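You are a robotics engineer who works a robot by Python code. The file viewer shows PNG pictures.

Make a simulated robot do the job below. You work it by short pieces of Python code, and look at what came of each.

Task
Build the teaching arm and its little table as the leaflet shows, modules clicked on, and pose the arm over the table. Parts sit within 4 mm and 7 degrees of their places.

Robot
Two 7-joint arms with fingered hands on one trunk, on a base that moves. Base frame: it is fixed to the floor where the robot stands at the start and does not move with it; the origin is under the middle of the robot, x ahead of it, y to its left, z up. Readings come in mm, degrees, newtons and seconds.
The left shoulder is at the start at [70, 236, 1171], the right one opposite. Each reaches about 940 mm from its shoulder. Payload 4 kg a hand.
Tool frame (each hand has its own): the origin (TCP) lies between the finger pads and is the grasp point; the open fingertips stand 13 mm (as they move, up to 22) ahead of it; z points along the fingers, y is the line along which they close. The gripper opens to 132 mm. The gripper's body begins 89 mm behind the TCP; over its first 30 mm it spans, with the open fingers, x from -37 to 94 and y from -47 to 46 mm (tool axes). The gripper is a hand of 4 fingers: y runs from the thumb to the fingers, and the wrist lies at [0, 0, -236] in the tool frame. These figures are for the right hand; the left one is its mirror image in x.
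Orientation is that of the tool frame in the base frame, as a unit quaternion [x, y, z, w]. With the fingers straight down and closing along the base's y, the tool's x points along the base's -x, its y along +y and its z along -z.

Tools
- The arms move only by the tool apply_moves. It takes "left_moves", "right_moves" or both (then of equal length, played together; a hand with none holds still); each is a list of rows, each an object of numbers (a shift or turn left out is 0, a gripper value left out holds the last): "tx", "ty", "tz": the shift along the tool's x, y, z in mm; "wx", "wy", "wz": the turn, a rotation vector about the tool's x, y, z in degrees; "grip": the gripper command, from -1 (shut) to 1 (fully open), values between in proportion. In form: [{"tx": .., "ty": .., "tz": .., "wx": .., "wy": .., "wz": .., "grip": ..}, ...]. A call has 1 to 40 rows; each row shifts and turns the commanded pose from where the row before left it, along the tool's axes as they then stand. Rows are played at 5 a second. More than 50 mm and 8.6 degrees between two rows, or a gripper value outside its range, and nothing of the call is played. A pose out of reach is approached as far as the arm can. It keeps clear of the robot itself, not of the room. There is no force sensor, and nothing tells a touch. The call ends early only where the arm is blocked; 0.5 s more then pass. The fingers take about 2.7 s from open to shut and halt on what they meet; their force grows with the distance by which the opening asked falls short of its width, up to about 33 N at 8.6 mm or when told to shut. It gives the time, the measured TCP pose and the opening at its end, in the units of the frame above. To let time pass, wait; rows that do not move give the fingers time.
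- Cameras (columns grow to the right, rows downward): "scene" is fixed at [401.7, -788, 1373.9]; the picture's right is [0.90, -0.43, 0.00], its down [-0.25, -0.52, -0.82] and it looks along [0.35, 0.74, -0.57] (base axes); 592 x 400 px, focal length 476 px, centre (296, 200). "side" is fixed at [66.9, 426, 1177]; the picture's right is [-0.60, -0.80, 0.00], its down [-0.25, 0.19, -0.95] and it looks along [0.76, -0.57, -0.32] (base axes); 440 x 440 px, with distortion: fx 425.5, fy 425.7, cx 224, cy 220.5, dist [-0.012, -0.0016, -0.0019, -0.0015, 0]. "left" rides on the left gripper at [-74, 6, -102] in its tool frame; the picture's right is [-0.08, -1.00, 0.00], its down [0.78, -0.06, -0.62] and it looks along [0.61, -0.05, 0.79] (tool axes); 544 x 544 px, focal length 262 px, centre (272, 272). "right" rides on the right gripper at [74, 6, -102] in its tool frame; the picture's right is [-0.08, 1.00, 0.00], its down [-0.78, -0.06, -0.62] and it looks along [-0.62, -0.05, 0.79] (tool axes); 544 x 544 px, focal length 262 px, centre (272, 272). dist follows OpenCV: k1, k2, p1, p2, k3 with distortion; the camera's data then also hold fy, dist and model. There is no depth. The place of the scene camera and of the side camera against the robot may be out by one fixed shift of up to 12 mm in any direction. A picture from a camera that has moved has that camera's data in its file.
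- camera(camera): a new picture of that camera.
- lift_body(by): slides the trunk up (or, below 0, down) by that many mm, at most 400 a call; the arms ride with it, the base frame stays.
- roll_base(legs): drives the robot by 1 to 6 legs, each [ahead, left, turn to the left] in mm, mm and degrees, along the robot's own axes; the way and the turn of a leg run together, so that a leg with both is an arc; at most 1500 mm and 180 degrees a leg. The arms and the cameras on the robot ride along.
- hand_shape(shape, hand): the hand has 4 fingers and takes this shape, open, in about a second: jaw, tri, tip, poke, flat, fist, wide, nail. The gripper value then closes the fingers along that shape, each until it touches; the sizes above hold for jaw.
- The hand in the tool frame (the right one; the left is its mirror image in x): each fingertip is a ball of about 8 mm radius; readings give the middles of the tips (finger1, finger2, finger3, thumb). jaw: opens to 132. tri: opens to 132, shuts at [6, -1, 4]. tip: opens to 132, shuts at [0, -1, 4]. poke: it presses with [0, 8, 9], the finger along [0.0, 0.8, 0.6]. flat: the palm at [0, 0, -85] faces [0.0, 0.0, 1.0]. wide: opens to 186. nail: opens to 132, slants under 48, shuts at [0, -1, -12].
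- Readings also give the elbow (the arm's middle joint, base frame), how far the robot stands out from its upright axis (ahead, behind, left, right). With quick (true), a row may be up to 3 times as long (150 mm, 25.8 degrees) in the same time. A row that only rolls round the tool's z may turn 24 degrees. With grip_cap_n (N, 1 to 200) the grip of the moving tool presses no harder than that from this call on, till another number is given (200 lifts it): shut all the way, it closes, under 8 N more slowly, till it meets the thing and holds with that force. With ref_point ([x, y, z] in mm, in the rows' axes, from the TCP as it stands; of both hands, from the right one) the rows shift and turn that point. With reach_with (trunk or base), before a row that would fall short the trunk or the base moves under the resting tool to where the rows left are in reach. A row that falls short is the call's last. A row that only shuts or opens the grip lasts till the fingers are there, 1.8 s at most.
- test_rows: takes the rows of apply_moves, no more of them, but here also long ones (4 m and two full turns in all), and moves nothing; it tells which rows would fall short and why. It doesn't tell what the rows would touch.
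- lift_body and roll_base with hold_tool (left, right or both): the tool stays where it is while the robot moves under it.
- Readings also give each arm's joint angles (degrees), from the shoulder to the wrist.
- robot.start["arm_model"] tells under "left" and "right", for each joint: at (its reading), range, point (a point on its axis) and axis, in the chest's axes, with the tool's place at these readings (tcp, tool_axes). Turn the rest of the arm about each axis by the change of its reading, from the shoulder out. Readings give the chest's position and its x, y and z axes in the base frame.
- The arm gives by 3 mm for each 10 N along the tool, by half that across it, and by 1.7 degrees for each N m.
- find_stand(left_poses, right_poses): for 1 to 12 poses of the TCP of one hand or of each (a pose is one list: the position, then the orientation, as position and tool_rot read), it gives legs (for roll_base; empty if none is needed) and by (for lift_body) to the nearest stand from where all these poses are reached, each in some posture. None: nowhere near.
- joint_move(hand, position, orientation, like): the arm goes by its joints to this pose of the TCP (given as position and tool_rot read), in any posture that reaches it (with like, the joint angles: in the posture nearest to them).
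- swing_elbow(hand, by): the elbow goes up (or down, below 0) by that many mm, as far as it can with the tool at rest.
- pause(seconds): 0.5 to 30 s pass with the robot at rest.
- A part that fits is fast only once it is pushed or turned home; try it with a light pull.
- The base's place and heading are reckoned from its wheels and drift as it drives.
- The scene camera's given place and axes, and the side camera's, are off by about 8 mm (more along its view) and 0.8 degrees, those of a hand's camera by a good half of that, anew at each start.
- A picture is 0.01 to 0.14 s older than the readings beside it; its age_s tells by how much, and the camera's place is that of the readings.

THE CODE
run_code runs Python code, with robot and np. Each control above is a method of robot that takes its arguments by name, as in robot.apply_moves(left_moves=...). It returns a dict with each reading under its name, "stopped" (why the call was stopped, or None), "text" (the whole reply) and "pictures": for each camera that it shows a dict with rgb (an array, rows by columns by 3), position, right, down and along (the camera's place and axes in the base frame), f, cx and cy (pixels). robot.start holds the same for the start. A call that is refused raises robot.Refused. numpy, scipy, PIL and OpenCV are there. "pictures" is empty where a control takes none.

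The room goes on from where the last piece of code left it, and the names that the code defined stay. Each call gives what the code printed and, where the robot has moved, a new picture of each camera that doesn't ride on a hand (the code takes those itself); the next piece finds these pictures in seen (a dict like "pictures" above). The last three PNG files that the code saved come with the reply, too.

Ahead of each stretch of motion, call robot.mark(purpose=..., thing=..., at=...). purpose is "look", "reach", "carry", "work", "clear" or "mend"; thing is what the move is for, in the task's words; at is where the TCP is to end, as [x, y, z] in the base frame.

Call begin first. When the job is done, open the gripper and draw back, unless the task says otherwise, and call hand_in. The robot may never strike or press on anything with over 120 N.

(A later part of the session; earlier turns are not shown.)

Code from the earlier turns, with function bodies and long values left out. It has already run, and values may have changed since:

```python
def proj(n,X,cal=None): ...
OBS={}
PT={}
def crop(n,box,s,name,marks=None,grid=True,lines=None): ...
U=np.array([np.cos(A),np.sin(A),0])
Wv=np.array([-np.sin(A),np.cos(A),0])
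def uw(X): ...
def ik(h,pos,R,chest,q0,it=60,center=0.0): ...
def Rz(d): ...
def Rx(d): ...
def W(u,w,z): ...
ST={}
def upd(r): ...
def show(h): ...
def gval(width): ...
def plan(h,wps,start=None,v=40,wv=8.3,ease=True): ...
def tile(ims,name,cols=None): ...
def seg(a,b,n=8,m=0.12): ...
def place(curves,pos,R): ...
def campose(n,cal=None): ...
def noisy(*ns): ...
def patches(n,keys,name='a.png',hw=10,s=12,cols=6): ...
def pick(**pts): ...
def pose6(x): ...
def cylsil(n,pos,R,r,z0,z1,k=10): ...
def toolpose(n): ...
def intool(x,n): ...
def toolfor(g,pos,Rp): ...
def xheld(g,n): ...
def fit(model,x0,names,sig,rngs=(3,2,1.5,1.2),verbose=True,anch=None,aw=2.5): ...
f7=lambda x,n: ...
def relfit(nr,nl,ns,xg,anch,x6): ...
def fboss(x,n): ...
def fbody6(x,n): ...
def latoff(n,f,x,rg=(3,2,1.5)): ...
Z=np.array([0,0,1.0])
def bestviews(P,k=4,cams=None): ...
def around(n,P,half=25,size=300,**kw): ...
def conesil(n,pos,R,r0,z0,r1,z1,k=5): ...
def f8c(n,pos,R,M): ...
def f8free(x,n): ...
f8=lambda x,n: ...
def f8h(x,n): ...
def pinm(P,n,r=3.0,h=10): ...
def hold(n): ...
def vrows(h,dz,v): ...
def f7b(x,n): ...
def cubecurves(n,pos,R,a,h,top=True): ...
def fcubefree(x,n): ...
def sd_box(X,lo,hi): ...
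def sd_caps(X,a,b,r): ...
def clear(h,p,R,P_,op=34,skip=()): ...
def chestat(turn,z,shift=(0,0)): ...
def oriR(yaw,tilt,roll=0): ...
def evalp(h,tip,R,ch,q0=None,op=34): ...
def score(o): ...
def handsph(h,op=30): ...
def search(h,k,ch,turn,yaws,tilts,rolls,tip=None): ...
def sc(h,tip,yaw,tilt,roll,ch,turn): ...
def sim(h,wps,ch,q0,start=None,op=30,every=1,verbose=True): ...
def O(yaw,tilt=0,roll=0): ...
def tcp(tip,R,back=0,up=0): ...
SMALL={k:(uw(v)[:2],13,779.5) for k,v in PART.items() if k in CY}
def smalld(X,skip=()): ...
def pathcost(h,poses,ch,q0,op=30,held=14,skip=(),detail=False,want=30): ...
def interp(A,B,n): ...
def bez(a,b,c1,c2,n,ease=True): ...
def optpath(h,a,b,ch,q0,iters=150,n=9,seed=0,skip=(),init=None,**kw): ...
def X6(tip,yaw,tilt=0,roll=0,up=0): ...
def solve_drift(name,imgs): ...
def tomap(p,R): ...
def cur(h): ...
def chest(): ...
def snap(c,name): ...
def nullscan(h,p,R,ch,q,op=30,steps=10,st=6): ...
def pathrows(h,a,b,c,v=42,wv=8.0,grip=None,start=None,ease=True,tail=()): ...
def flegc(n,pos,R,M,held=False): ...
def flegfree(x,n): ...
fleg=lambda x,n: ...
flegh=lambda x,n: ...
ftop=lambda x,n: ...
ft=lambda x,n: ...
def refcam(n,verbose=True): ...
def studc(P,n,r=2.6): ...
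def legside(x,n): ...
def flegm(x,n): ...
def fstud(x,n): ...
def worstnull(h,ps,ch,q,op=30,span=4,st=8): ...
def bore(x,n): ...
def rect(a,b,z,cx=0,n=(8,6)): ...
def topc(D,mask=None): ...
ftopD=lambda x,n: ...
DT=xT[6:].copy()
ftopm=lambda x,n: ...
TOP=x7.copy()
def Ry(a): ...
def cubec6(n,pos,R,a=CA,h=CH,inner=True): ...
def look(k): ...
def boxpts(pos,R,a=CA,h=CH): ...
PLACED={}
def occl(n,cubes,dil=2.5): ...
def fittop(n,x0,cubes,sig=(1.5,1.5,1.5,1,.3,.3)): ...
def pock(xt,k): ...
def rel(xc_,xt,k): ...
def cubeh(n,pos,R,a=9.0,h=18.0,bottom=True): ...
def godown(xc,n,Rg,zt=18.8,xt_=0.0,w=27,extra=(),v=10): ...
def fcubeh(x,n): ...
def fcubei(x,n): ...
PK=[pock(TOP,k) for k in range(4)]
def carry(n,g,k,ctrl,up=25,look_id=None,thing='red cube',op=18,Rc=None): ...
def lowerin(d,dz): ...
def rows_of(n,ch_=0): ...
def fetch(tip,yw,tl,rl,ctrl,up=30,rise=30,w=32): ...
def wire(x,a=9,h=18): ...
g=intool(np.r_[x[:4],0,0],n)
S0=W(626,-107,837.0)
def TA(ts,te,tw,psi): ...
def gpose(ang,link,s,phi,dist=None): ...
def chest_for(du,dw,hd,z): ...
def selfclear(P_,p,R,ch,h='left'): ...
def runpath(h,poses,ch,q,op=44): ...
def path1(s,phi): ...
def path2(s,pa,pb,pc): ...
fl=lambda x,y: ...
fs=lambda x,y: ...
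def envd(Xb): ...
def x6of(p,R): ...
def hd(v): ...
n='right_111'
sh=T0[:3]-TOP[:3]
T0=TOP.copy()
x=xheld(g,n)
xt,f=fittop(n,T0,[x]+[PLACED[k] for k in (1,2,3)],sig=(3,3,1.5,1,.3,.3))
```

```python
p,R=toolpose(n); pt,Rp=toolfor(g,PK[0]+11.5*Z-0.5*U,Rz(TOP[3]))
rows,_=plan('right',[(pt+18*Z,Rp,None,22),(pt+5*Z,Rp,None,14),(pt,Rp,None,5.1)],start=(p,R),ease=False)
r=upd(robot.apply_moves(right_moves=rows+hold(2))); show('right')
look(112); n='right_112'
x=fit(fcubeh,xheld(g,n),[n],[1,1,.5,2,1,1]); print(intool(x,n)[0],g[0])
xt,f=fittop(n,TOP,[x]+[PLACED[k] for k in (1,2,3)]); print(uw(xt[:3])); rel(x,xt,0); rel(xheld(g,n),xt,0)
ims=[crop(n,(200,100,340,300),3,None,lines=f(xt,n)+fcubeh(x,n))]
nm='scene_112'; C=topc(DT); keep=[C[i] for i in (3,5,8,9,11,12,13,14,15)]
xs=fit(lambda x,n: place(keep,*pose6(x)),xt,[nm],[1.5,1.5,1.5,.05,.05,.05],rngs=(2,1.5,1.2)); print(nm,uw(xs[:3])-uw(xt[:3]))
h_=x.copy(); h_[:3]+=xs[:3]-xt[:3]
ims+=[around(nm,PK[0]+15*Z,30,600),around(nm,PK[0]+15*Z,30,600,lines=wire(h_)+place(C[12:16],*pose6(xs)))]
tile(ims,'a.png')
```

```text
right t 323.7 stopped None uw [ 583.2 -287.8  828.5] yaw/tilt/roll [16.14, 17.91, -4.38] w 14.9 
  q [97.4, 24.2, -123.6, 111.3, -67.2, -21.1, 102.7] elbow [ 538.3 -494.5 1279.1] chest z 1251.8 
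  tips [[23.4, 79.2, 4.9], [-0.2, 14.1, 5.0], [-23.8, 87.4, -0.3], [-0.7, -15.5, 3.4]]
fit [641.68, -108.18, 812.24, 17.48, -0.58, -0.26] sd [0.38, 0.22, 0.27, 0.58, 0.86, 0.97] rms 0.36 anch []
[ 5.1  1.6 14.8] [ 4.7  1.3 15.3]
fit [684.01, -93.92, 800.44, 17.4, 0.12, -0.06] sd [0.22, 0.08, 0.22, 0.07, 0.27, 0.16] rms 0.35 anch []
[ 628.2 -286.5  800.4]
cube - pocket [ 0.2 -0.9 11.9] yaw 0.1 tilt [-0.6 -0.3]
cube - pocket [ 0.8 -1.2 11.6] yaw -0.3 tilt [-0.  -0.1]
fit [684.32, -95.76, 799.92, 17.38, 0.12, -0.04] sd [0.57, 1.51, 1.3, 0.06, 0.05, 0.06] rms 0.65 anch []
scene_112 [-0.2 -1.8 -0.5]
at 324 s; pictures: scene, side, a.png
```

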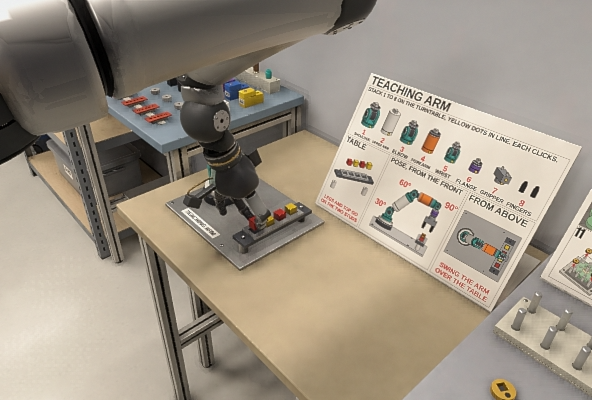

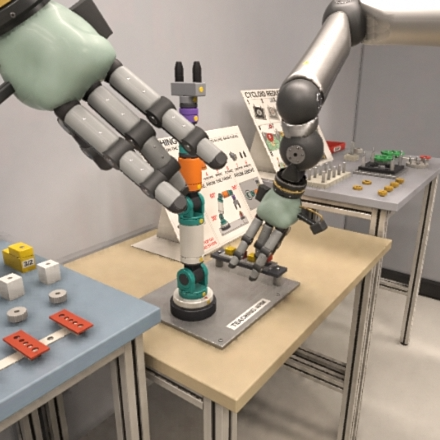

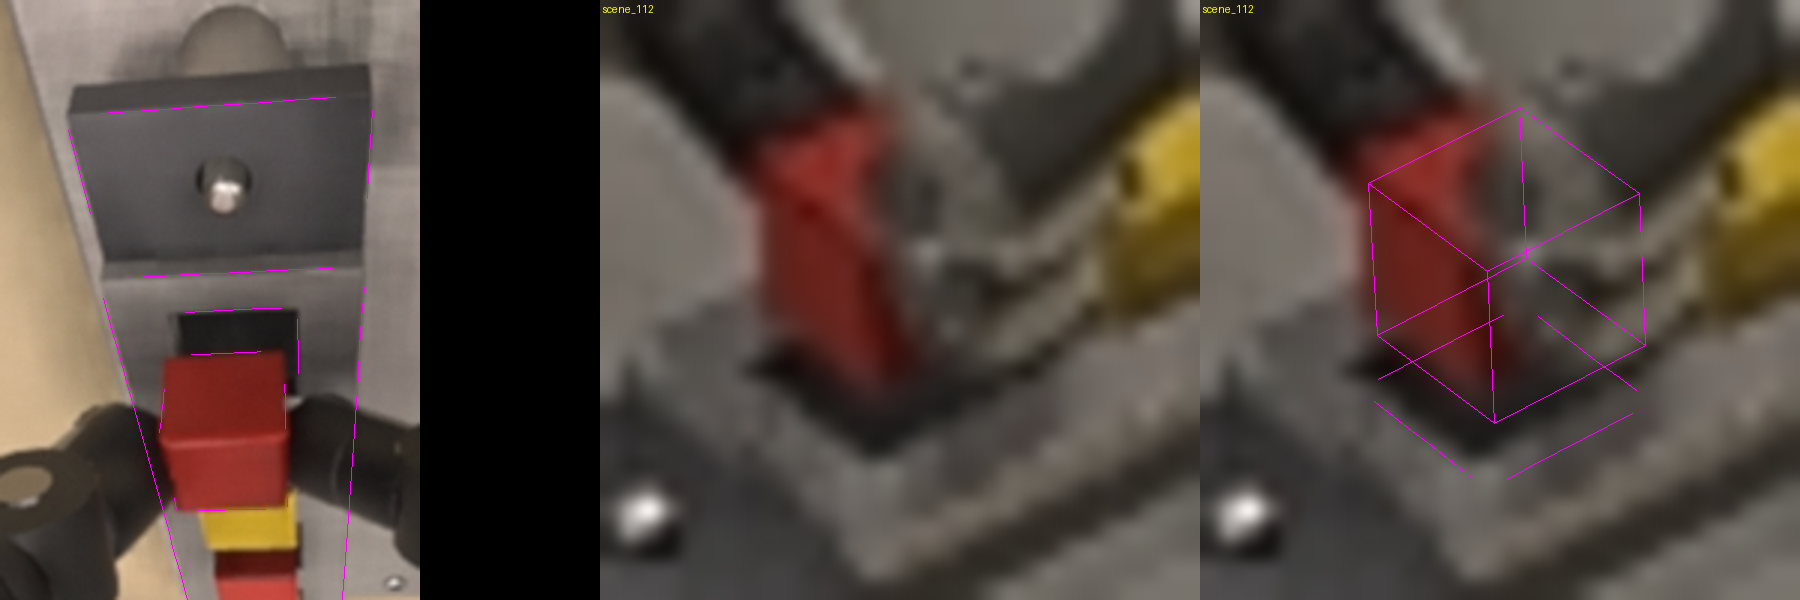

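```python
lowerin([-0.3,0.9],10.2)
look(113); n='right_113'
x=fit(fcubei,xheld(intool(x,'right_112'),n),[n],[1,1,.3,2,1,1]); print(intool(x,n)[0])
xt,f=fittop(n,xt,[x]+[PLACED[k] for k in (1,2,3)]); print(uw(xt[:3])); rel(x,xt,0)
tile([crop(n,(215,170,325,300),6,None),around('scene_113',PK[0]+10*Z,30,600),around('left_113',PK[0]+10*Z,40,500)],'a.png',3)
```

```text
right t 325.0 stopped None uw [ 583.8 -284.9  819.5] yaw/tilt/roll [16.16, 17.93, -4.27] w 14.9 
  q [97.3, 23.3, -124.7, 110.7, -65.9, -21.3, 102.9] elbow [ 538.3 -492.  1274.9] chest z 1250.5 
  tips [[23.4, 79.2, 4.9], [0.3, 14.0, 5.5], [-23.8, 87.4, -0.3], [-0.7, -15.5, 3.4]]
fit [638.16, -105.9, 806.62, 18.03, -1.54, -1.41] sd [0.75, 0.26, 0.45, 0.57, 1.06, 1.71] rms 0.64 anch []
[ 6.2  1.5 12.6]
fit [683.22, -93.18, 801.78, 17.3, -1.03, -0.54] sd [0.21, 0.08, 0.2, 0.06, 0.51, 0.24] rms 0.4 anch []
[ 627.6 -285.6  801.8]
cube - pocket [-1.9  1.2  5. ] yaw 0.7 tilt [-1.5 -1.4]
at 325 s; pictures: scene, side, a.png
```

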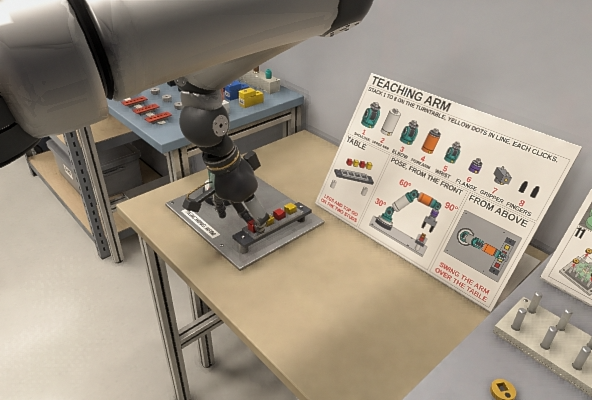

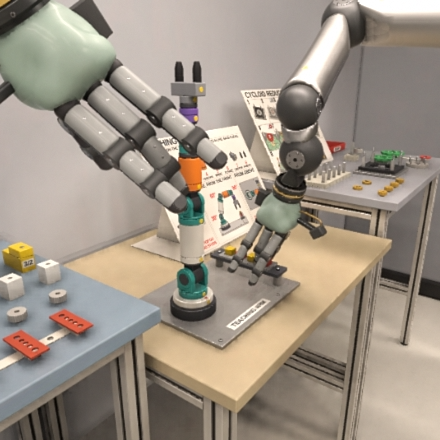

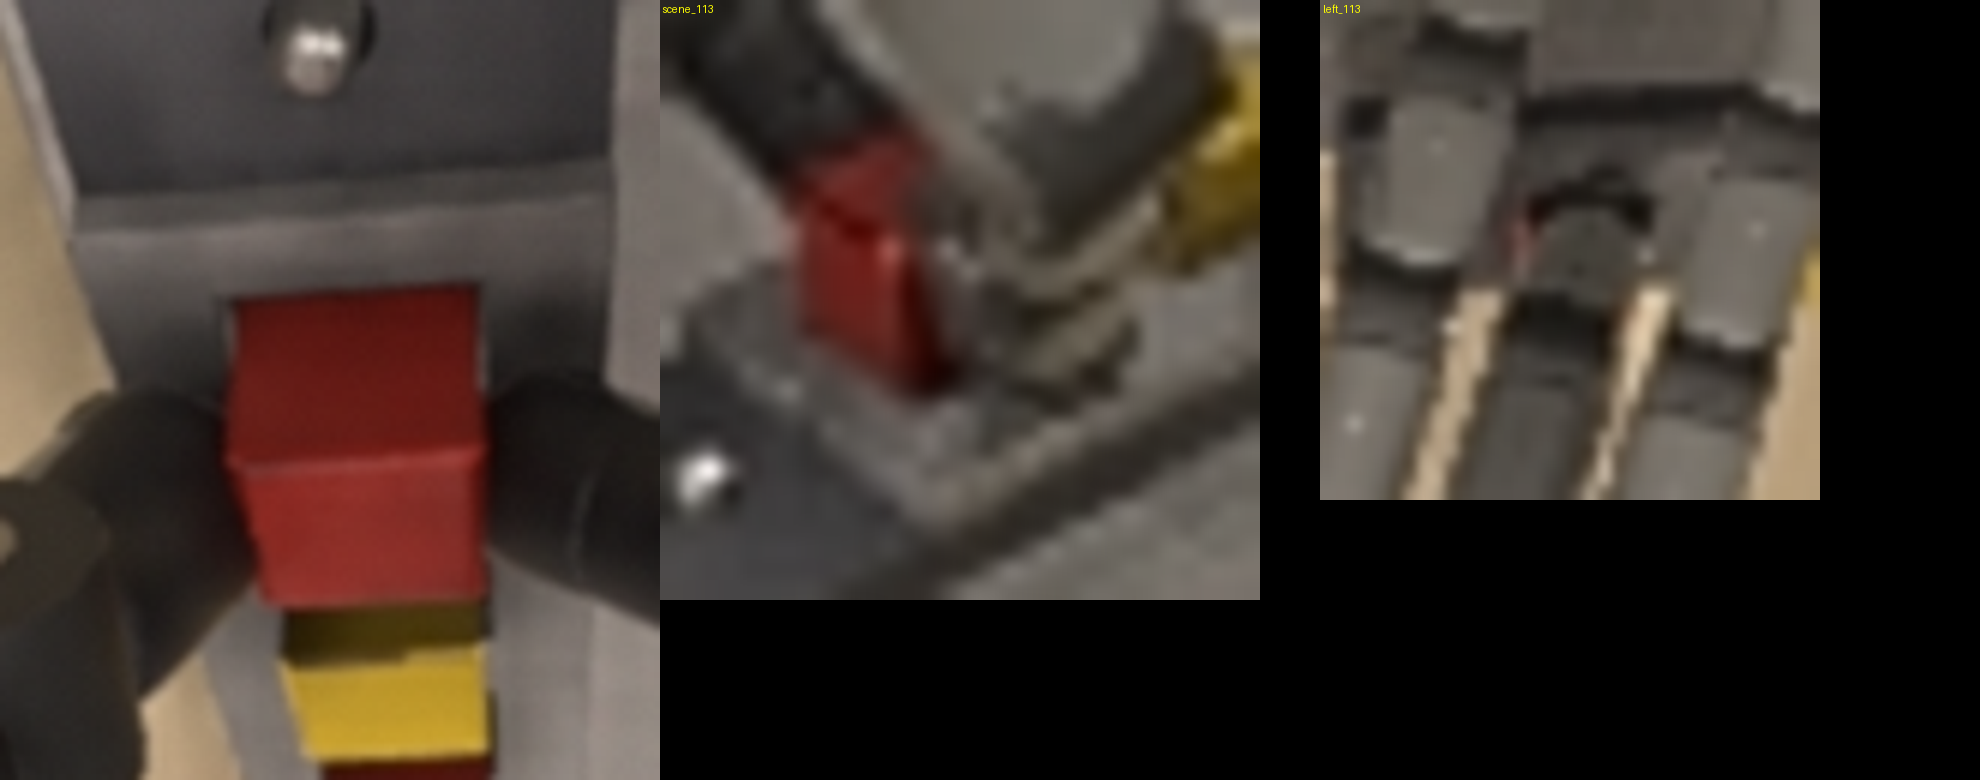

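```python
p,R=cur('right'); robot.mark(purpose='clear',thing='red cube',at=(p+28*Z).round(1).tolist())
v_=R.T@(-0.5*Wv+0.4*Z)
r=upd(robot.apply_moves(right_moves=[dict(tx=float(v_[0]),ty=float(v_[1]),tz=float(v_[2])),dict(grip=gval(30))],grip_cap_n=20)); show('right')
look(114); n='right_114'
tile([crop(n,(195,130,345,340),4,None),around('scene_114',PK[0]+10*Z,30,600),around('side_114',PK[0]+10*Z,40,500)],'a.png',3)
```

```text
right t 326.9 stopped None uw [ 583.4 -285.7  818.3] yaw/tilt/roll [16.13, 17.78, -4.48] w 30.9 
  q [97.1, 23.2, -124.8, 110.6, -65.9, -21.4, 102.8] elbow [ 538.9 -489.9 1271.5] chest z 1250.5 
  tips [[23.0, 100.5, -9.8], [-0.6, 24.8, 4.8], [-23.2, 98.9, -8.2], [0.1, -24.9, 3.0]]
at 327 s; pictures: scene, side, a.png
```

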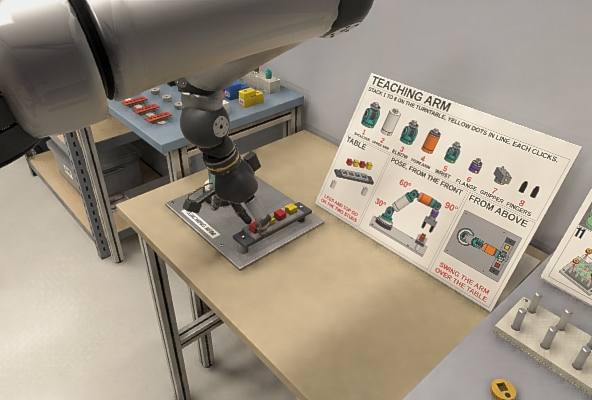

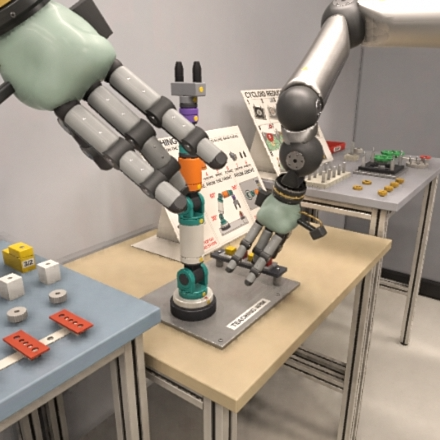

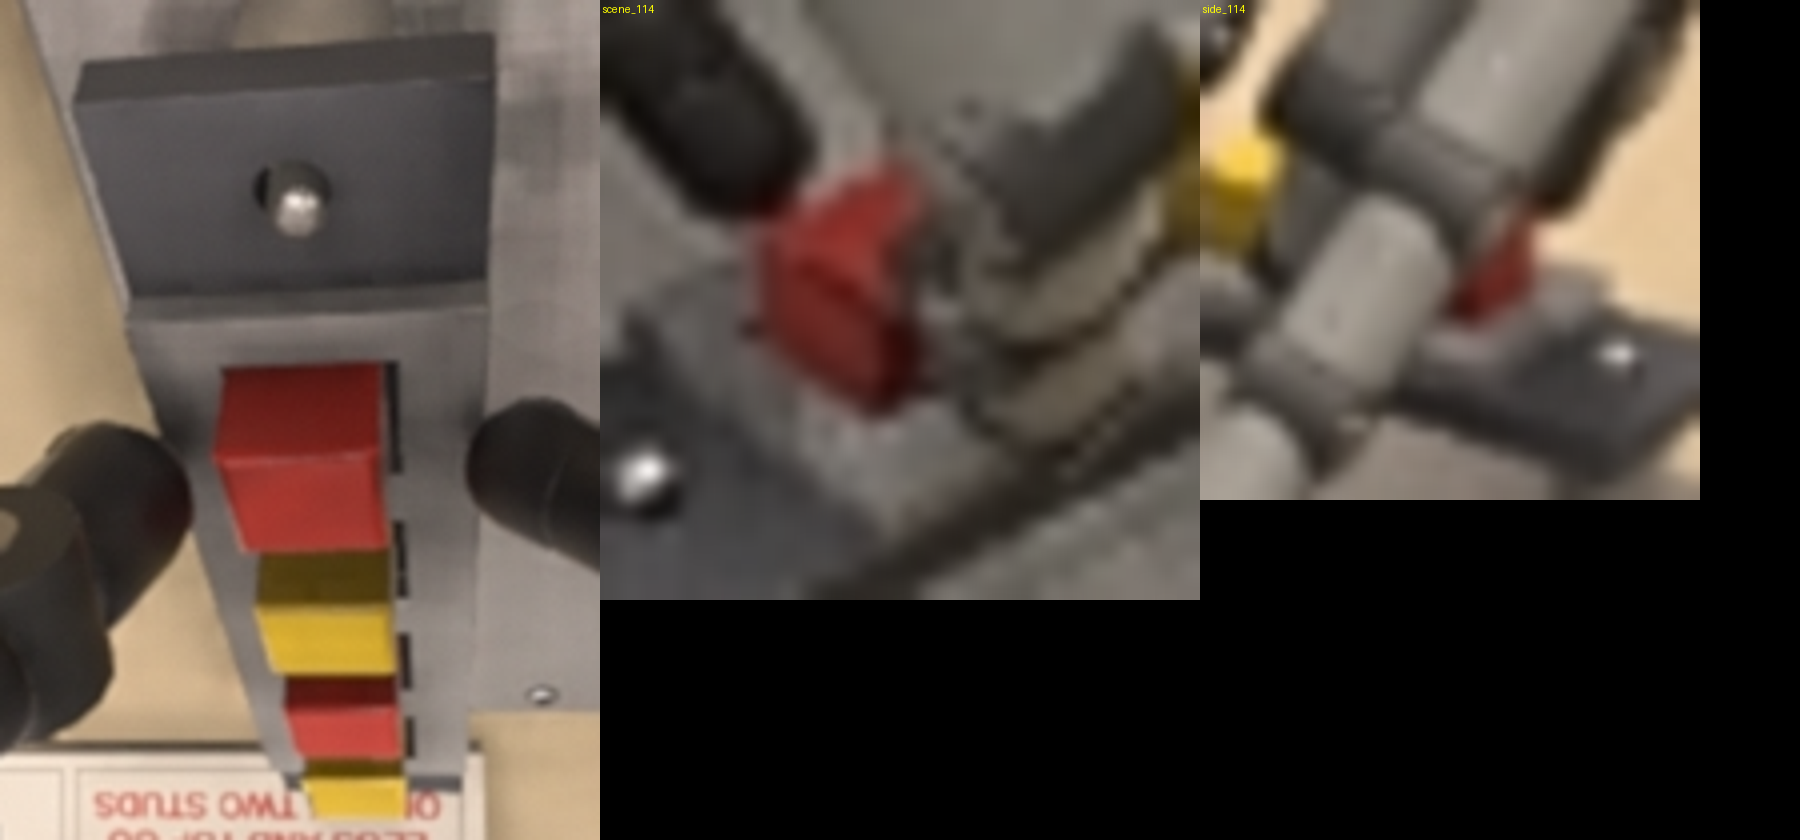

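```python
SMALL['c0']=(uw(PK[0])[:2],13,819); PLACED[0]=np.r_[PK[0],TOP[3],0,0]
ch=chest(); qR=np.array(ST['right_joint angles']); qL=np.array(ST['left_joint angles'])
pR,RR=cur('right'); pL,RL=cur('left'); print(x6of(pL,RL))
sc_cam=campose('scene_114')[0]
def seg_block(P_,tg):
    X=np.vstack([np.linspace(P_[1],P_[3],10),np.linspace(P_[3],P_[4],10),np.linspace(P_[4],P_[6],4)]); out=[]
    for T in tg:
        d=(T-sc_cam)/np.linalg.norm(T-sc_cam); Y=X-sc_cam; out.append(round(float(np.linalg.norm(Y-np.outer(Y@d,d),axis=1).min()-48)))
    return out
tg=[W(626,-107,837),W(626,-107,1100),W(450,-107,950),W(626,-288,950)]
for (u_,w_,z_,yw,tl) in [(560,-400,1030,90,55),(560,-400,1030,70,55),(580,-400,1000,80,50),(600,-400,960,80,45),(520,-400,1000,70,50),(640,-410,1000,90,50),(620,-410,930,90,40)]:
    R_=O(yw,tl); q,e,P_=ik('right',W(u_,w_,z_),R_,ch,qR,center=2.0,it=100)
    print((u_,w_,z_,yw,tl),q.round().astype(int).tolist(),round(e,1),uw(P_[3]).round(),seg_block(P_,tg),{k:v for k,v in clear('right',W(u_,w_,z_),R_,P_,120).items() if v[0]<80})
pg1,Rg1=gpose((0,0,0,0),2,1,0); print(uw(pg1),np.round(Rg1.T@np.stack([U,Wv,Z],1),2))
```

```text
[ 473.3  142.4 1091.1   78.4  -35.     0.2]
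(560, -400, 1030, 90, 55) [62, 93, -69, 121, -39, 34, -32] 0.0 [ 305. -810. 1257.] [-47, 8, -35, -29] {}
(560, -400, 1030, 70, 55) [66, 102, -78, 134, -26, 14, -16] 0.0 [ 258. -822. 1275.] [-32, 8, -37, -24] {}
(580, -400, 1000, 80, 50) [104, 93, -112, 124, -40, 21, -26] 0.0 [ 308. -809. 1243.] [-40, 15, -35, -21] {}
(600, -400, 960, 80, 45) [102, 86, -116, 119, -39, 17, -27] 0.0 [ 342. -794. 1249.] [-30, 3, -36, -37] {}
(520, -400, 1000, 70, 50) [71, 104, -86, 140, -30, 8, -17] 0.0 [ 246. -824. 1271.] [-26, 14, -31, -17] {}
(640, -410, 1000, 90, 50) [105, 80, -114, 104, -42, 36, -37] 0.0 [ 373. -778. 1261.] [-16, -11, -23, -30] {}
(620, -410, 930, 90, 40) [102, 77, -118, 107, -43, 24, -37] 0.0 [ 388. -768. 1259.] [-13, -13, -19, -26] {}
[ 626.  -102.7 1152.4] [[ 0.  0.  1.]
 [-1. -0.  0.]
 [ 0. -1.  0.]]
at 327 s; pictures: none, as the robot has not moved
```

```python
aR=x6of(pR+30*Z,RR); bR=np.array([580,-400,990,85,50,0.])
cR=np.array([[580,-310,900,20,25,3],[580,-385,965,62,42,1]],float)
cost,worst,Qs=pathcost('right',bez(aR,bR,cR[0],cR[1],14),ch,qR,op=90,held=5,detail=True); print({k:v for k,v in worst.items() if v[0]<70})
aL=x6of(pL,RL); pre=pg1+48*Wv; bL=np.r_[uw(pre),90.1,-90,0]; print(np.abs(O(*bL[3:])-Rg1).max())
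cL=np.array([[530,120,1110,82,-55,0],[626,20,1152,90,-86,0]],float)
cost,worst,Qs=pathcost('left',bez(aL,bL,cL[0],cL[1],14),ch,qL,op=85,held=5,detail=True); print({k:v for k,v in worst.items() if v[0]<70},Qs[-1].round())
r0,ps0=plan('right',[(pR+11*Z,None,None,12),(pR+30*Z,None,None,22)],ease=False)
rowsR=r0+pathrows('right',aR,bR,cR,start=ps0[-1],v=38,grip=1.0)
rowsL=pathrows('left',aL,bL,cL,start=(pL,RL),v=24,wv=5.2,grip=gval(80))
print(len(rowsR),len(rowsL))
N_=max(len(rowsR),len(rowsL)); rowsR+=hold(N_-len(rowsR)); rowsL=hold(N_-len(rowsL))+rowsL
print(robot.test_rows(right_moves=rowsR,left_moves=rowsL)['text'])
```

```text
{'stack': (57, 'hand20', 0), 'tt': (57, 'hand20', 0), 'small': (27, '', 0), 'joint': (23, 'J4', 7), 'ikerr': (40, '', 0)}
2.2204460492503128e-16
{'stack': (38, 'hand8', 13), 'joint': (22, 'J3', 1), 'ikerr': (40, '', 0)} [ 80.  36. -81.  65. -37.  76. -38.]
15 14
every row is in reach
left fingertips at the last pose, as now bent (base frame): [[515.0, 111.0, 1129.0], [556.0, 107.0, 1152.0], [513.0, 113.0, 1175.0], [678.0, 146.0, 1153.0]]
right fingertips at the last pose, as now bent (base frame): [[577.0, -255.0, 979.0], [646.0, -214.0, 987.0], [573.0, -225.0, 1013.0], [695.0, -205.0, 988.0]]
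at 327 s; pictures: scene, side
```

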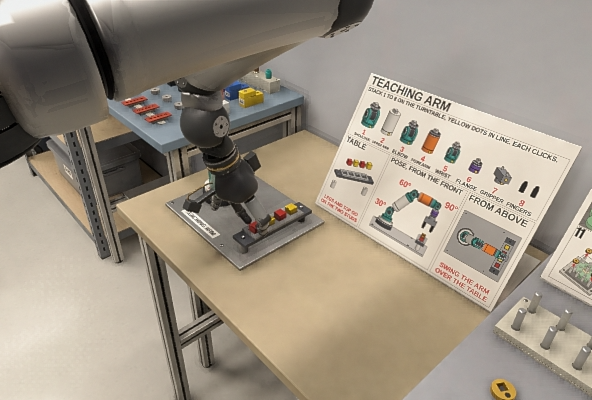

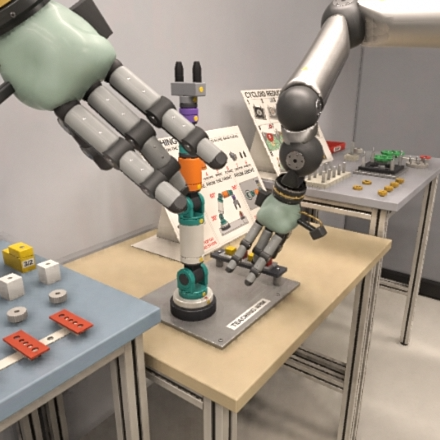

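```python
robot.mark(purpose='reach',thing='gripper module of the teaching arm',at=pg1.round(1).tolist())
r=upd(robot.apply_moves(right_moves=rowsR+hold(2),left_moves=rowsL+hold(2),grip_cap_n=20)); show('left'); show('right')
look(115)
tile([crop('left_115',(0,0,544,544),1.8,None),crop('right_115',(0,0,544,544),1.8,None)],'a.png')
```

```text
left t 331.2 stopped None uw [ 626.1  -55.6 1152.6] yaw/tilt/roll [106.72, -89.8, -0.0] w 80.5 
  q [80.0, 29.7, -72.2, 54.4, -69.2, 73.7, -65.1] elbow [ 307.3  206.3 1207.3] chest z 1252.7 
  tips [[-22.6, 102.0, -12.0], [0.4, 48.2, 6.1], [23.6, 103.3, -13.1], [0.1, -49.9, 2.5]]
right t 331.2 stopped None uw [ 580.  -401.   989.4] yaw/tilt/roll [101.62, 50.24, 0.14] w 131.5 
  q [107.3, 90.5, -117.4, 120.5, -39.6, 24.6, -30.8] elbow [ 321.5 -801.3 1245.9] chest z 1252.7 
  tips [[23.5, 102.8, -11.7], [0.1, 73.5, 5.2], [-22.8, 102.9, -12.6], [0.3, -75.0, 3.0]]
at 331 s; pictures: scene, side, a.png
```

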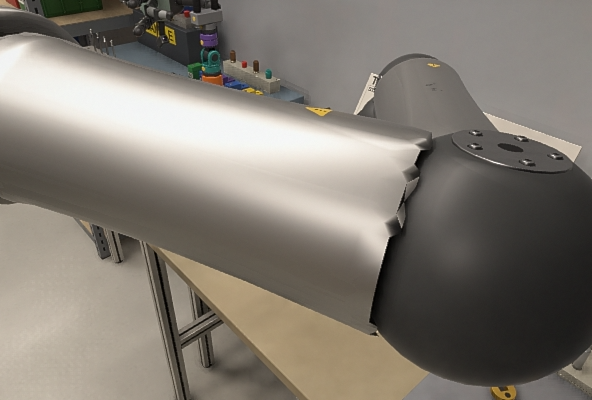

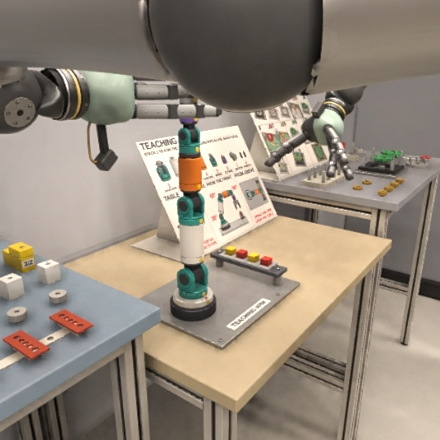

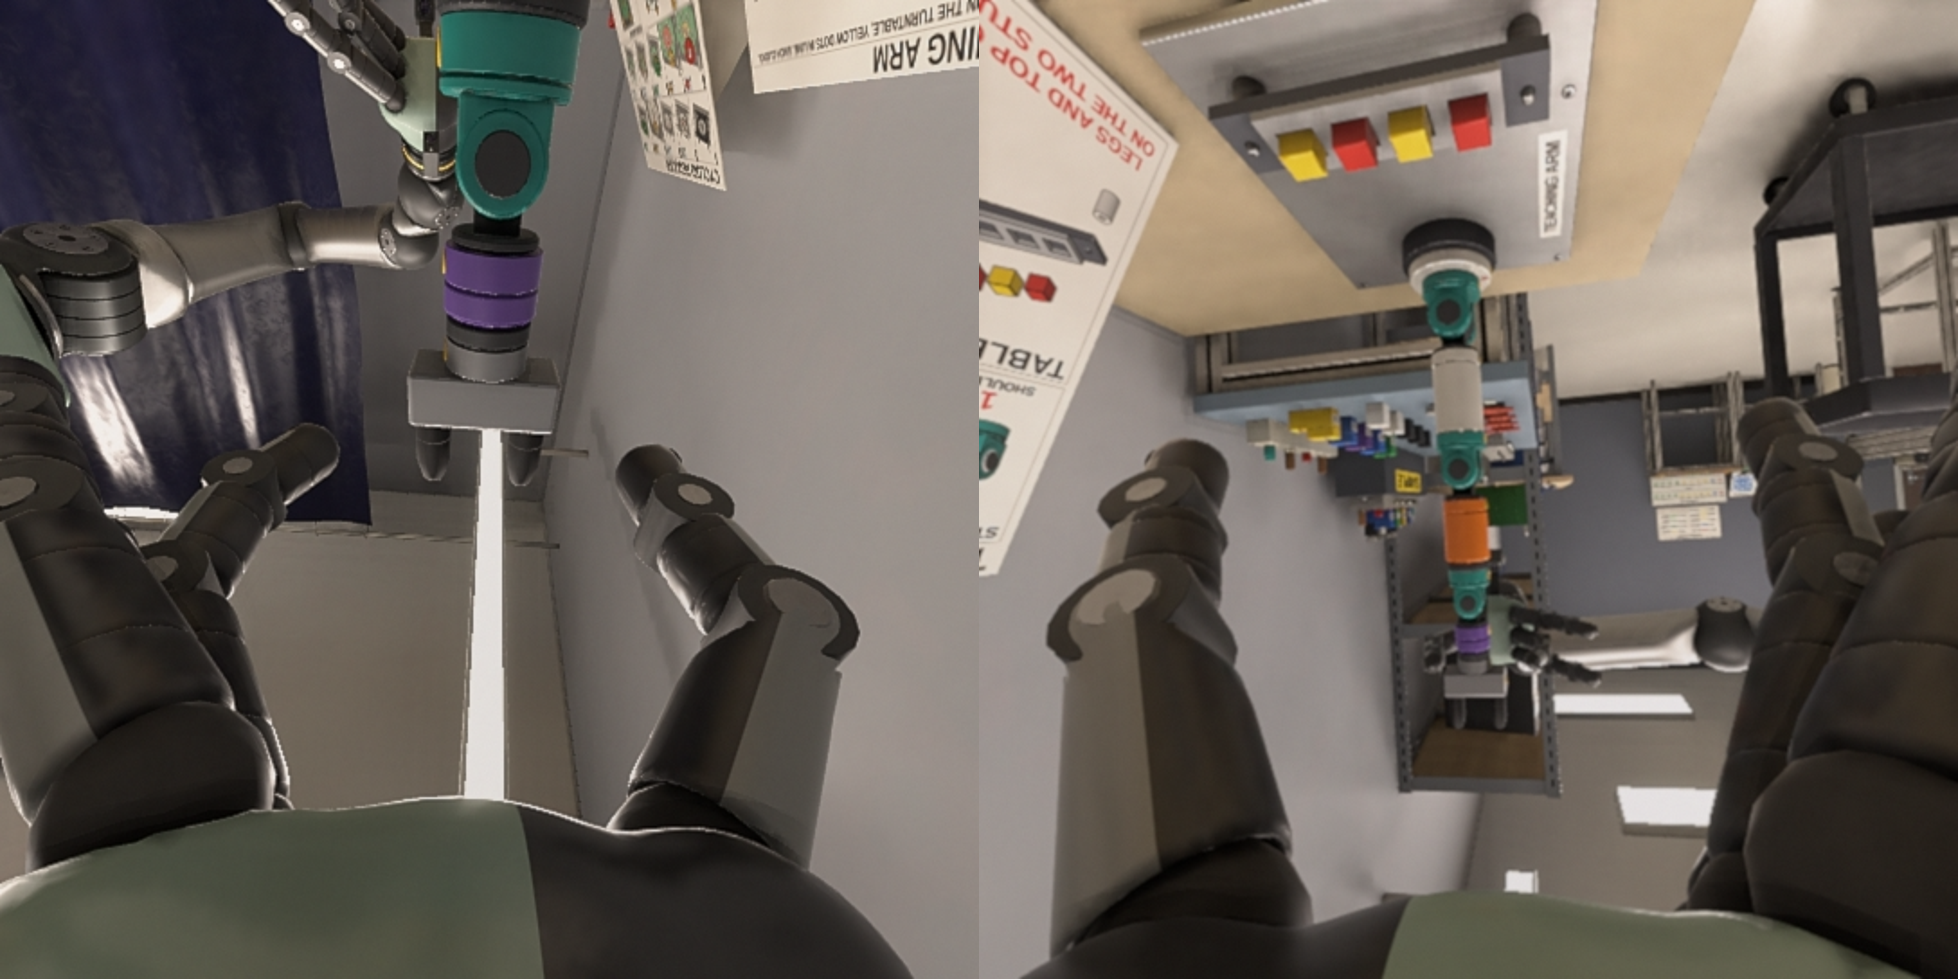

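```python
for nm in ('M1','M2','M3','M4','M5','M6','M7','M8'):
    if nm in globals(): print(nm,globals()[nm])
T=TA(0,0,0,0); HS=[S0,T['E'],T['Wr']]
ims=[around('right_115',H,32,420,marks=[H-y_*Wv for y_ in (0,20)]) for H in HS]+[around('right_115',T['Wr']+75*Z,42,420)]
ims+=[around('side_115',H,32,420,marks=[H+y_*Wv for y_ in (0,20)]) for H in HS]+[around('left_115',T['Wr'],32,420,marks=[T['Wr']+y_*Wv for y_ in (0,15)])]
tile(ims,'a.png',4)
patches('right_115',['cNR','cFR','cNL','cFL','scNR','scNL','scFL','scFR','sNt','sFt'],name='b.png',hw=9,s=18,cols=5)
```

```text
M1 {'Rd': np.float64(20.296555860944135), 'Rb': np.float64(26.47769116716073), 'H': np.float64(63.29773641634684), 'yo': np.float64(23.546539016963422), 'L': np.float64(11.060751387392884), 'hs': 6.3, 'rc': 16, 'zh': 34}
M2 {'r': np.float64(20.92684402641721), 'rt': np.float64(20.674437805199698), 'rb': np.float64(21.00504838197417), 'H': np.float64(68.80395366062126), 'L': np.float64(8.051306087258995), 'hs': 5, 'a': np.float64(9.594306182906806), 'b': np.float64(5.1792974825727125)}
M3 {'Rd': np.float64(16.92727824340567), 'Rb': np.float64(21.593923882702253), 'H': np.float64(57.38842322499649), 'yo': np.float64(19.808513100212412), 'L': np.float64(7.219648712245852), 'hs': 6, 'rc': 14, 'zh': 30, 'k': np.float64(0.6491917830931652)}
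M4 {'r': np.float64(18.86763778022795), 'rt': np.float64(18.08806633301567), 'rb': np.float64(18.879870015965945), 'H': np.float64(57.73189044060705), 'Ho': 52}
M5 {'Rd': np.float64(12.484127306088693), 'Rb': np.float64(16.665211655182567), 'H': np.float64(48.02349390407808), 'yo': np.float64(15.032235076349568), 'rc': 11, 'zh': 26}
M6 {'r': np.float64(14.706219005426531), 'Ho': np.float64(19.435245964099042), 'rt': np.float64(13.469126289598043), 'H': np.float64(26.74424652200342)}
M7 {'a': np.float64(25.288116329889313), 'b': np.float64(11.785779020110901), 'z0': np.float64(8.039338361537723), 'z1': np.float64(27.811725413210485), 'rb': 13, 'zp': np.float64(35.25772494068474)}
M8 {'r': np.float64(6.251278569641984), 'Hc': np.float64(19.435205266046044), 'rt': np.float64(3.4388996828198857), 'H': np.float64(29.081167562329444)}
at 331 s; pictures: a.png, b.png
```

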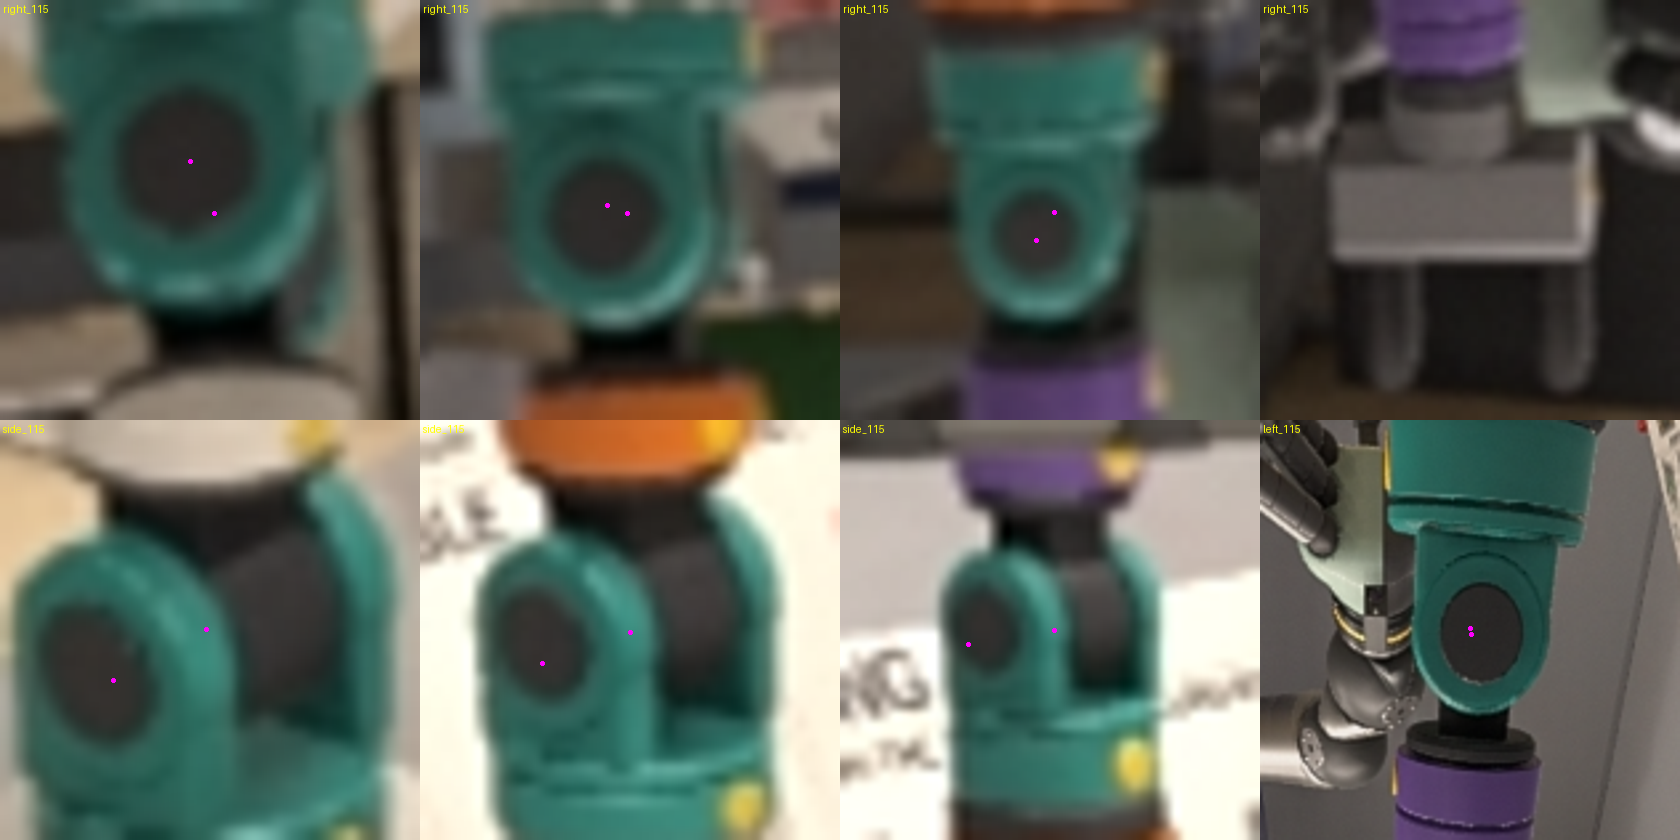

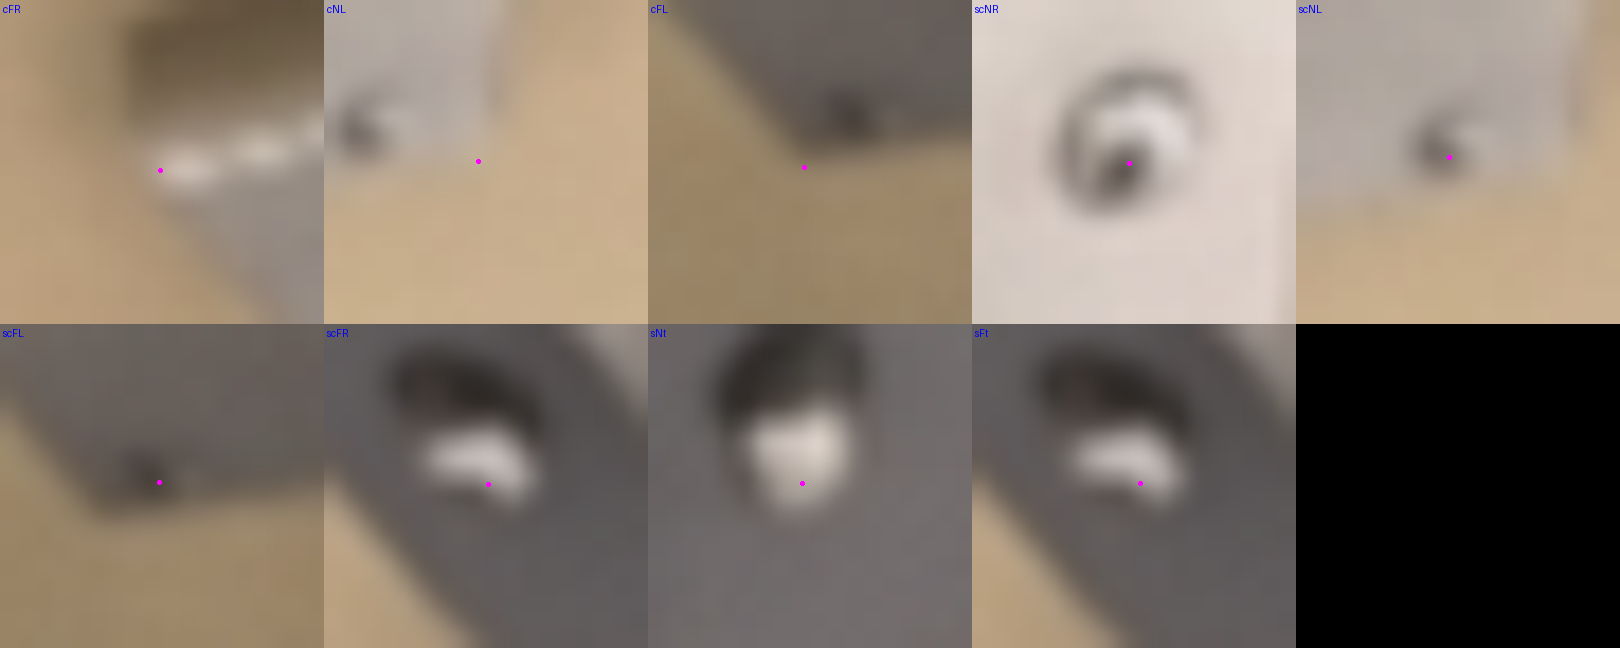

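```python
pick(cFR=(140,160),cNL=(482,150),cFL=(800,162),scNR=(1130,143),scNL=(1450,143),scFL=(155,474),sNt=(797,470),sFt=(1133,482))
refcam('right_115')
YO=[23.5,19.8,15.0]; RD=[10.6,8.7,6.3]
def armframes(v):
    """v: ts,te,tw,psi, Sx,Sy,Sz, L1,L2,d7"""
    Q=Rz(v[3]); d=Q@(-U); h=Q@Wv; th=np.radians(np.cumsum(v[:3]))
    A=[Z*np.cos(t)+d*np.sin(t) for t in th]; N=[d*np.cos(t)-Z*np.sin(t) for t in th]
    P=[np.array(v[4:7])]; P.append(P[0]+v[7]*A[0]); P.append(P[1]+v[8]*A[1])
    return P,[np.stack([N[i],np.cross(A[i],N[i]),A[i]],1) for i in range(3)],h
def armcurves(v,n,parts):
    P,F,h=armframes(v); o=campose(n)[0]; C=[]
    for i in range(3):
        if 'd%d'%i in parts:
            s=np.sign((o-P[i])@h); t=np.radians(np.linspace(0,360,25))[:,None]
            C.append(P[i]+s*YO[i]*h+RD[i]*(np.cos(t)*F[i][:,0]+np.sin(t)*F[i][:,2]))
    if 'm2' in parts: C+=place(cylsil(n,P[0],F[0],20.9,38,96),P[0],F[0])
    if 'm4' in parts: C+=place(cylsil(n,P[1],F[1],18.9,34,78),P[1],F[1])
    if 'm5' in parts: C+=place(cylsil(n,P[1],F[1],16.7,v[8]-24,v[8]-16,5),P[1],F[1])
    if 'm6' in parts: C+=place(cylsil(n,P[2],F[2],14.7,25,40,8),P[2],F[2])
    if 'm7' in parts or 'm7h' in parts:
        s=np.sign((o-P[2])@F[2][:,1]); a_,b_,c_=25.3,11.8*s,9.9; d7=v[9]
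        L=[seg([-a_,b_,d7+c_],[a_,b_,d7+c_],12),seg([-a_,b_,d7-c_],[a_,b_,d7-c_],12)]
        if 'm7' in parts: L+=[seg([a_,b_,d7-c_],[a_,b_,d7+c_],6),seg([-a_,b_,d7-c_],[-a_,b_,d7+c_],6)]
        C+=place(L,P[2],F[2])
    return C
def armfit(v0,views,sig,**kw): 
    f=lambda v,n: armcurves(v,n,views[n]); v=fit(f,v0,list(views),sig,verbose=False,**kw)
    P,F,h=armframes(v); print('angles',v[:4].round(2),'sum',v[:3].cumsum().round(2),'S',uw(P[0]),'E',uw(P[1]),'W',uw(P[2]),'blk',uw(P[2]+v[9]*F[2][:,2]),'L',v[7:].round(1)); return v,f
V0=np.r_[0,0,0,0.1,S0,132,115,68.4]
ALLP=('d0','d1','d2','m2','m4','m6','m7')
vR,f=armfit(V0,{'right_115':ALLP},[1,1,1,.05,1,1,1,2,2,2])
vL,f2=armfit(V0,{'left_115':('d2','m5','m6','m7')},[.1,.1,1,1,2,2,2,.05,.05,2],rngs=(4,3,2,1.5,1.2))
vS,f3=armfit(V0,{'side_115':('d0','d1','d2','m2','m4')},[1,1,.1,1,1,1,1,2,2,.1])
tile([crop('right_115',(230,140,310,420),3.5,None,lines=f(vR,'right_115')),crop('left_115',(200,0,340,280),3.5,None,lines=f2(vL,'left_115')),crop('side_115',(160,100,230,320),4.4,None,lines=f3(vS,'side_115'))],'a.png')
```

```text
cam [0.1, -0.18, 0.31, -0.09, -0.03, 0.09] {'cFR': 0.3, 'cFL': 0.1, 'cNL': 0.2, 'sNt': 0.2, 'sFt': 0.4, 'scNR': 0.3, 'scFL': 0.1, 'scNL': 0.2}
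angles [-0.2 -0.2  0.1  0.1] sum [-0.2 -0.5 -0.4] S [ 626.  -106.9  838.7] E [ 626.5 -106.9  971. ] W [ 627.4 -106.9 1084.8] blk [ 627.9 -106.9 1155. ] L [132.3 113.7  70.2]
angles [-0.  -0.  -0.3 -0.4] sum [-0.  -0.  -0.3] S [ 627.  -104.7  836.2] E [ 627.  -104.7  968.2] W [ 627.  -104.7 1083.2] blk [ 627.3 -104.7 1152. ] L [132.  115.   68.8]
angles [ 0.1 -0.3  0.   0.6] sum [ 0.1 -0.3 -0.3] S [ 626.4 -107.3  839.3] E [ 626.3 -107.3  971.8] W [ 626.8 -107.3 1085.6] blk [ 627.1 -107.3 1154. ] L [132.5 113.8  68.4]
at 331 s; pictures: a.png
```

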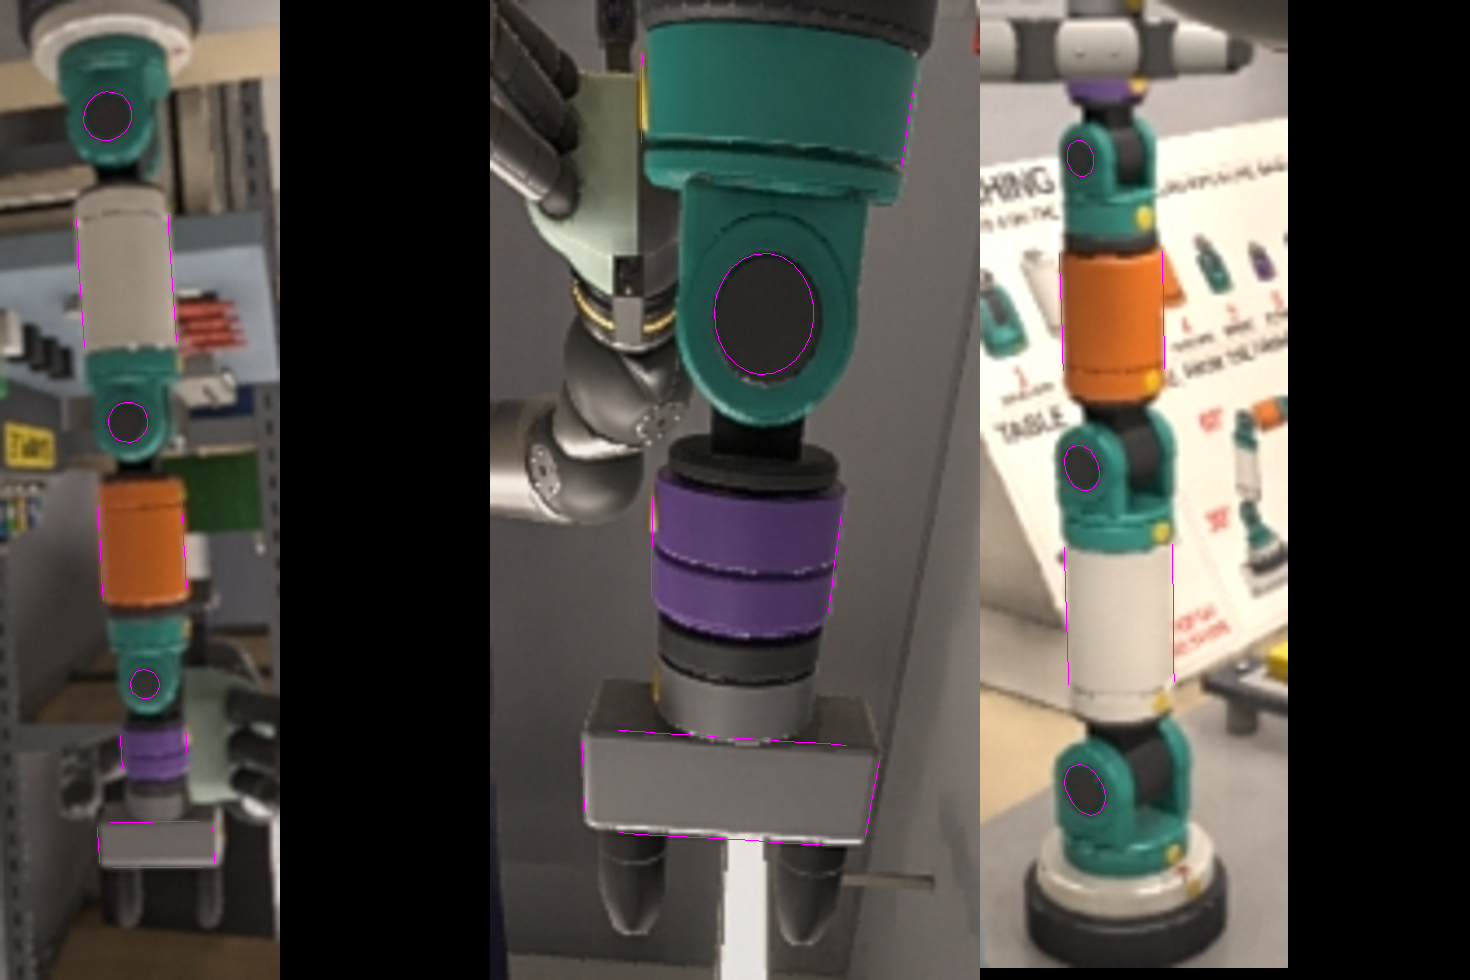

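```python
V0=np.r_[-0.1,-0.2,0,0.2,W(626.2,-107,838.8),132.3,113.8,69.8]
n='left_115'; vL,f2=armfit(V0,{n:('d2','m5','m6','m7')},[.1,.1,1,1,1,1,2,.05,.05,.5],rngs=(4,3,2,1.5,1.2))
def gp(v,link,dist,phi=0,s=1):
    P,F,h=armframes(v); a,n_=F[link][:,2],F[link][:,0]; z=-(h*np.cos(np.radians(phi))+a*np.sin(np.radians(phi))); y=s*n_
    R=np.stack([np.cross(y,z),y,z],1); return P[link]+dist*a-4.3*z+0.8*y,R
pg,Rg=gp(vL,2,vL[9]); pg=pg-(uw(pg)[1]+102.4)*Wv; print(uw(pg))
p,R=toolpose(n)
rows,_=plan('left',[(pg+22*Wv,Rg,gval(72),13),(pg+6*Wv,Rg,gval(66),8.5),(pg,Rg,gval(62),3.1)],start=(p,R),ease=False)
r=upd(robot.apply_moves(left_moves=rows+hold(1))); show('left')
look(116); n='left_116'
vL,f2=armfit(vL,{n:('d2','m6','m7')},[.1,.1,1,1,2,2,2,.05,.05,.5],rngs=(4,3,2,1.5,1.2))
P,F,h=armframes(vL); p,R=toolpose(n); print('hinge in tool',R.T@(P[2]-p),'block',R.T@(P[2]+vL[9]*F[2][:,2]-p),'h',R.T@h*57.3)
tile([crop(n,(130,0,420,330),3,None,lines=f2(vL,n)),around('right_116',P[2]+50*Z,70,700)],'a.png')
```

```text
angles [-0.1 -0.2  0.  -0.1] sum [-0.1 -0.3 -0.2] S [ 626.4 -105.1  837.1] E [ 626.6 -105.1  969.3] W [ 627.1 -105.1 1083.1] blk [ 627.4 -105.1 1152.2] L [132.3 113.8  69.1]
[ 626.6 -102.4 1152.2]
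left t 333.0 stopped None uw [ 625.3 -102.9 1150.5] yaw/tilt/roll [106.72, -89.8, -0.0] w 61.9 
  q [72.8, 27.7, -59.6, 61.2, -68.7, 61.8, -59.9] elbow [ 306.3  195.2 1169.9] chest z 1252.7 
  tips [[-22.8, 101.4, -9.5], [0.6, 38.7, 6.2], [22.4, 102.2, -12.2], [-0.2, -41.5, 2.8]]
angles [-0.1 -0.2  0.5  0.5] sum [-0.1 -0.3  0.2] S [ 627.1 -107.   837.5] E [ 627.2 -107.   969.8] W [ 627.8 -107.  1083.6] blk [ 627.5 -107.  1152.6] L [132.3 113.8  69.1]
hinge in tool [-69.2  -1.3   2.8] block [-0.1 -1.2  2.5] h [ -0.2   0.5 -57.3]
at 333 s; pictures: scene, side, a.png
```

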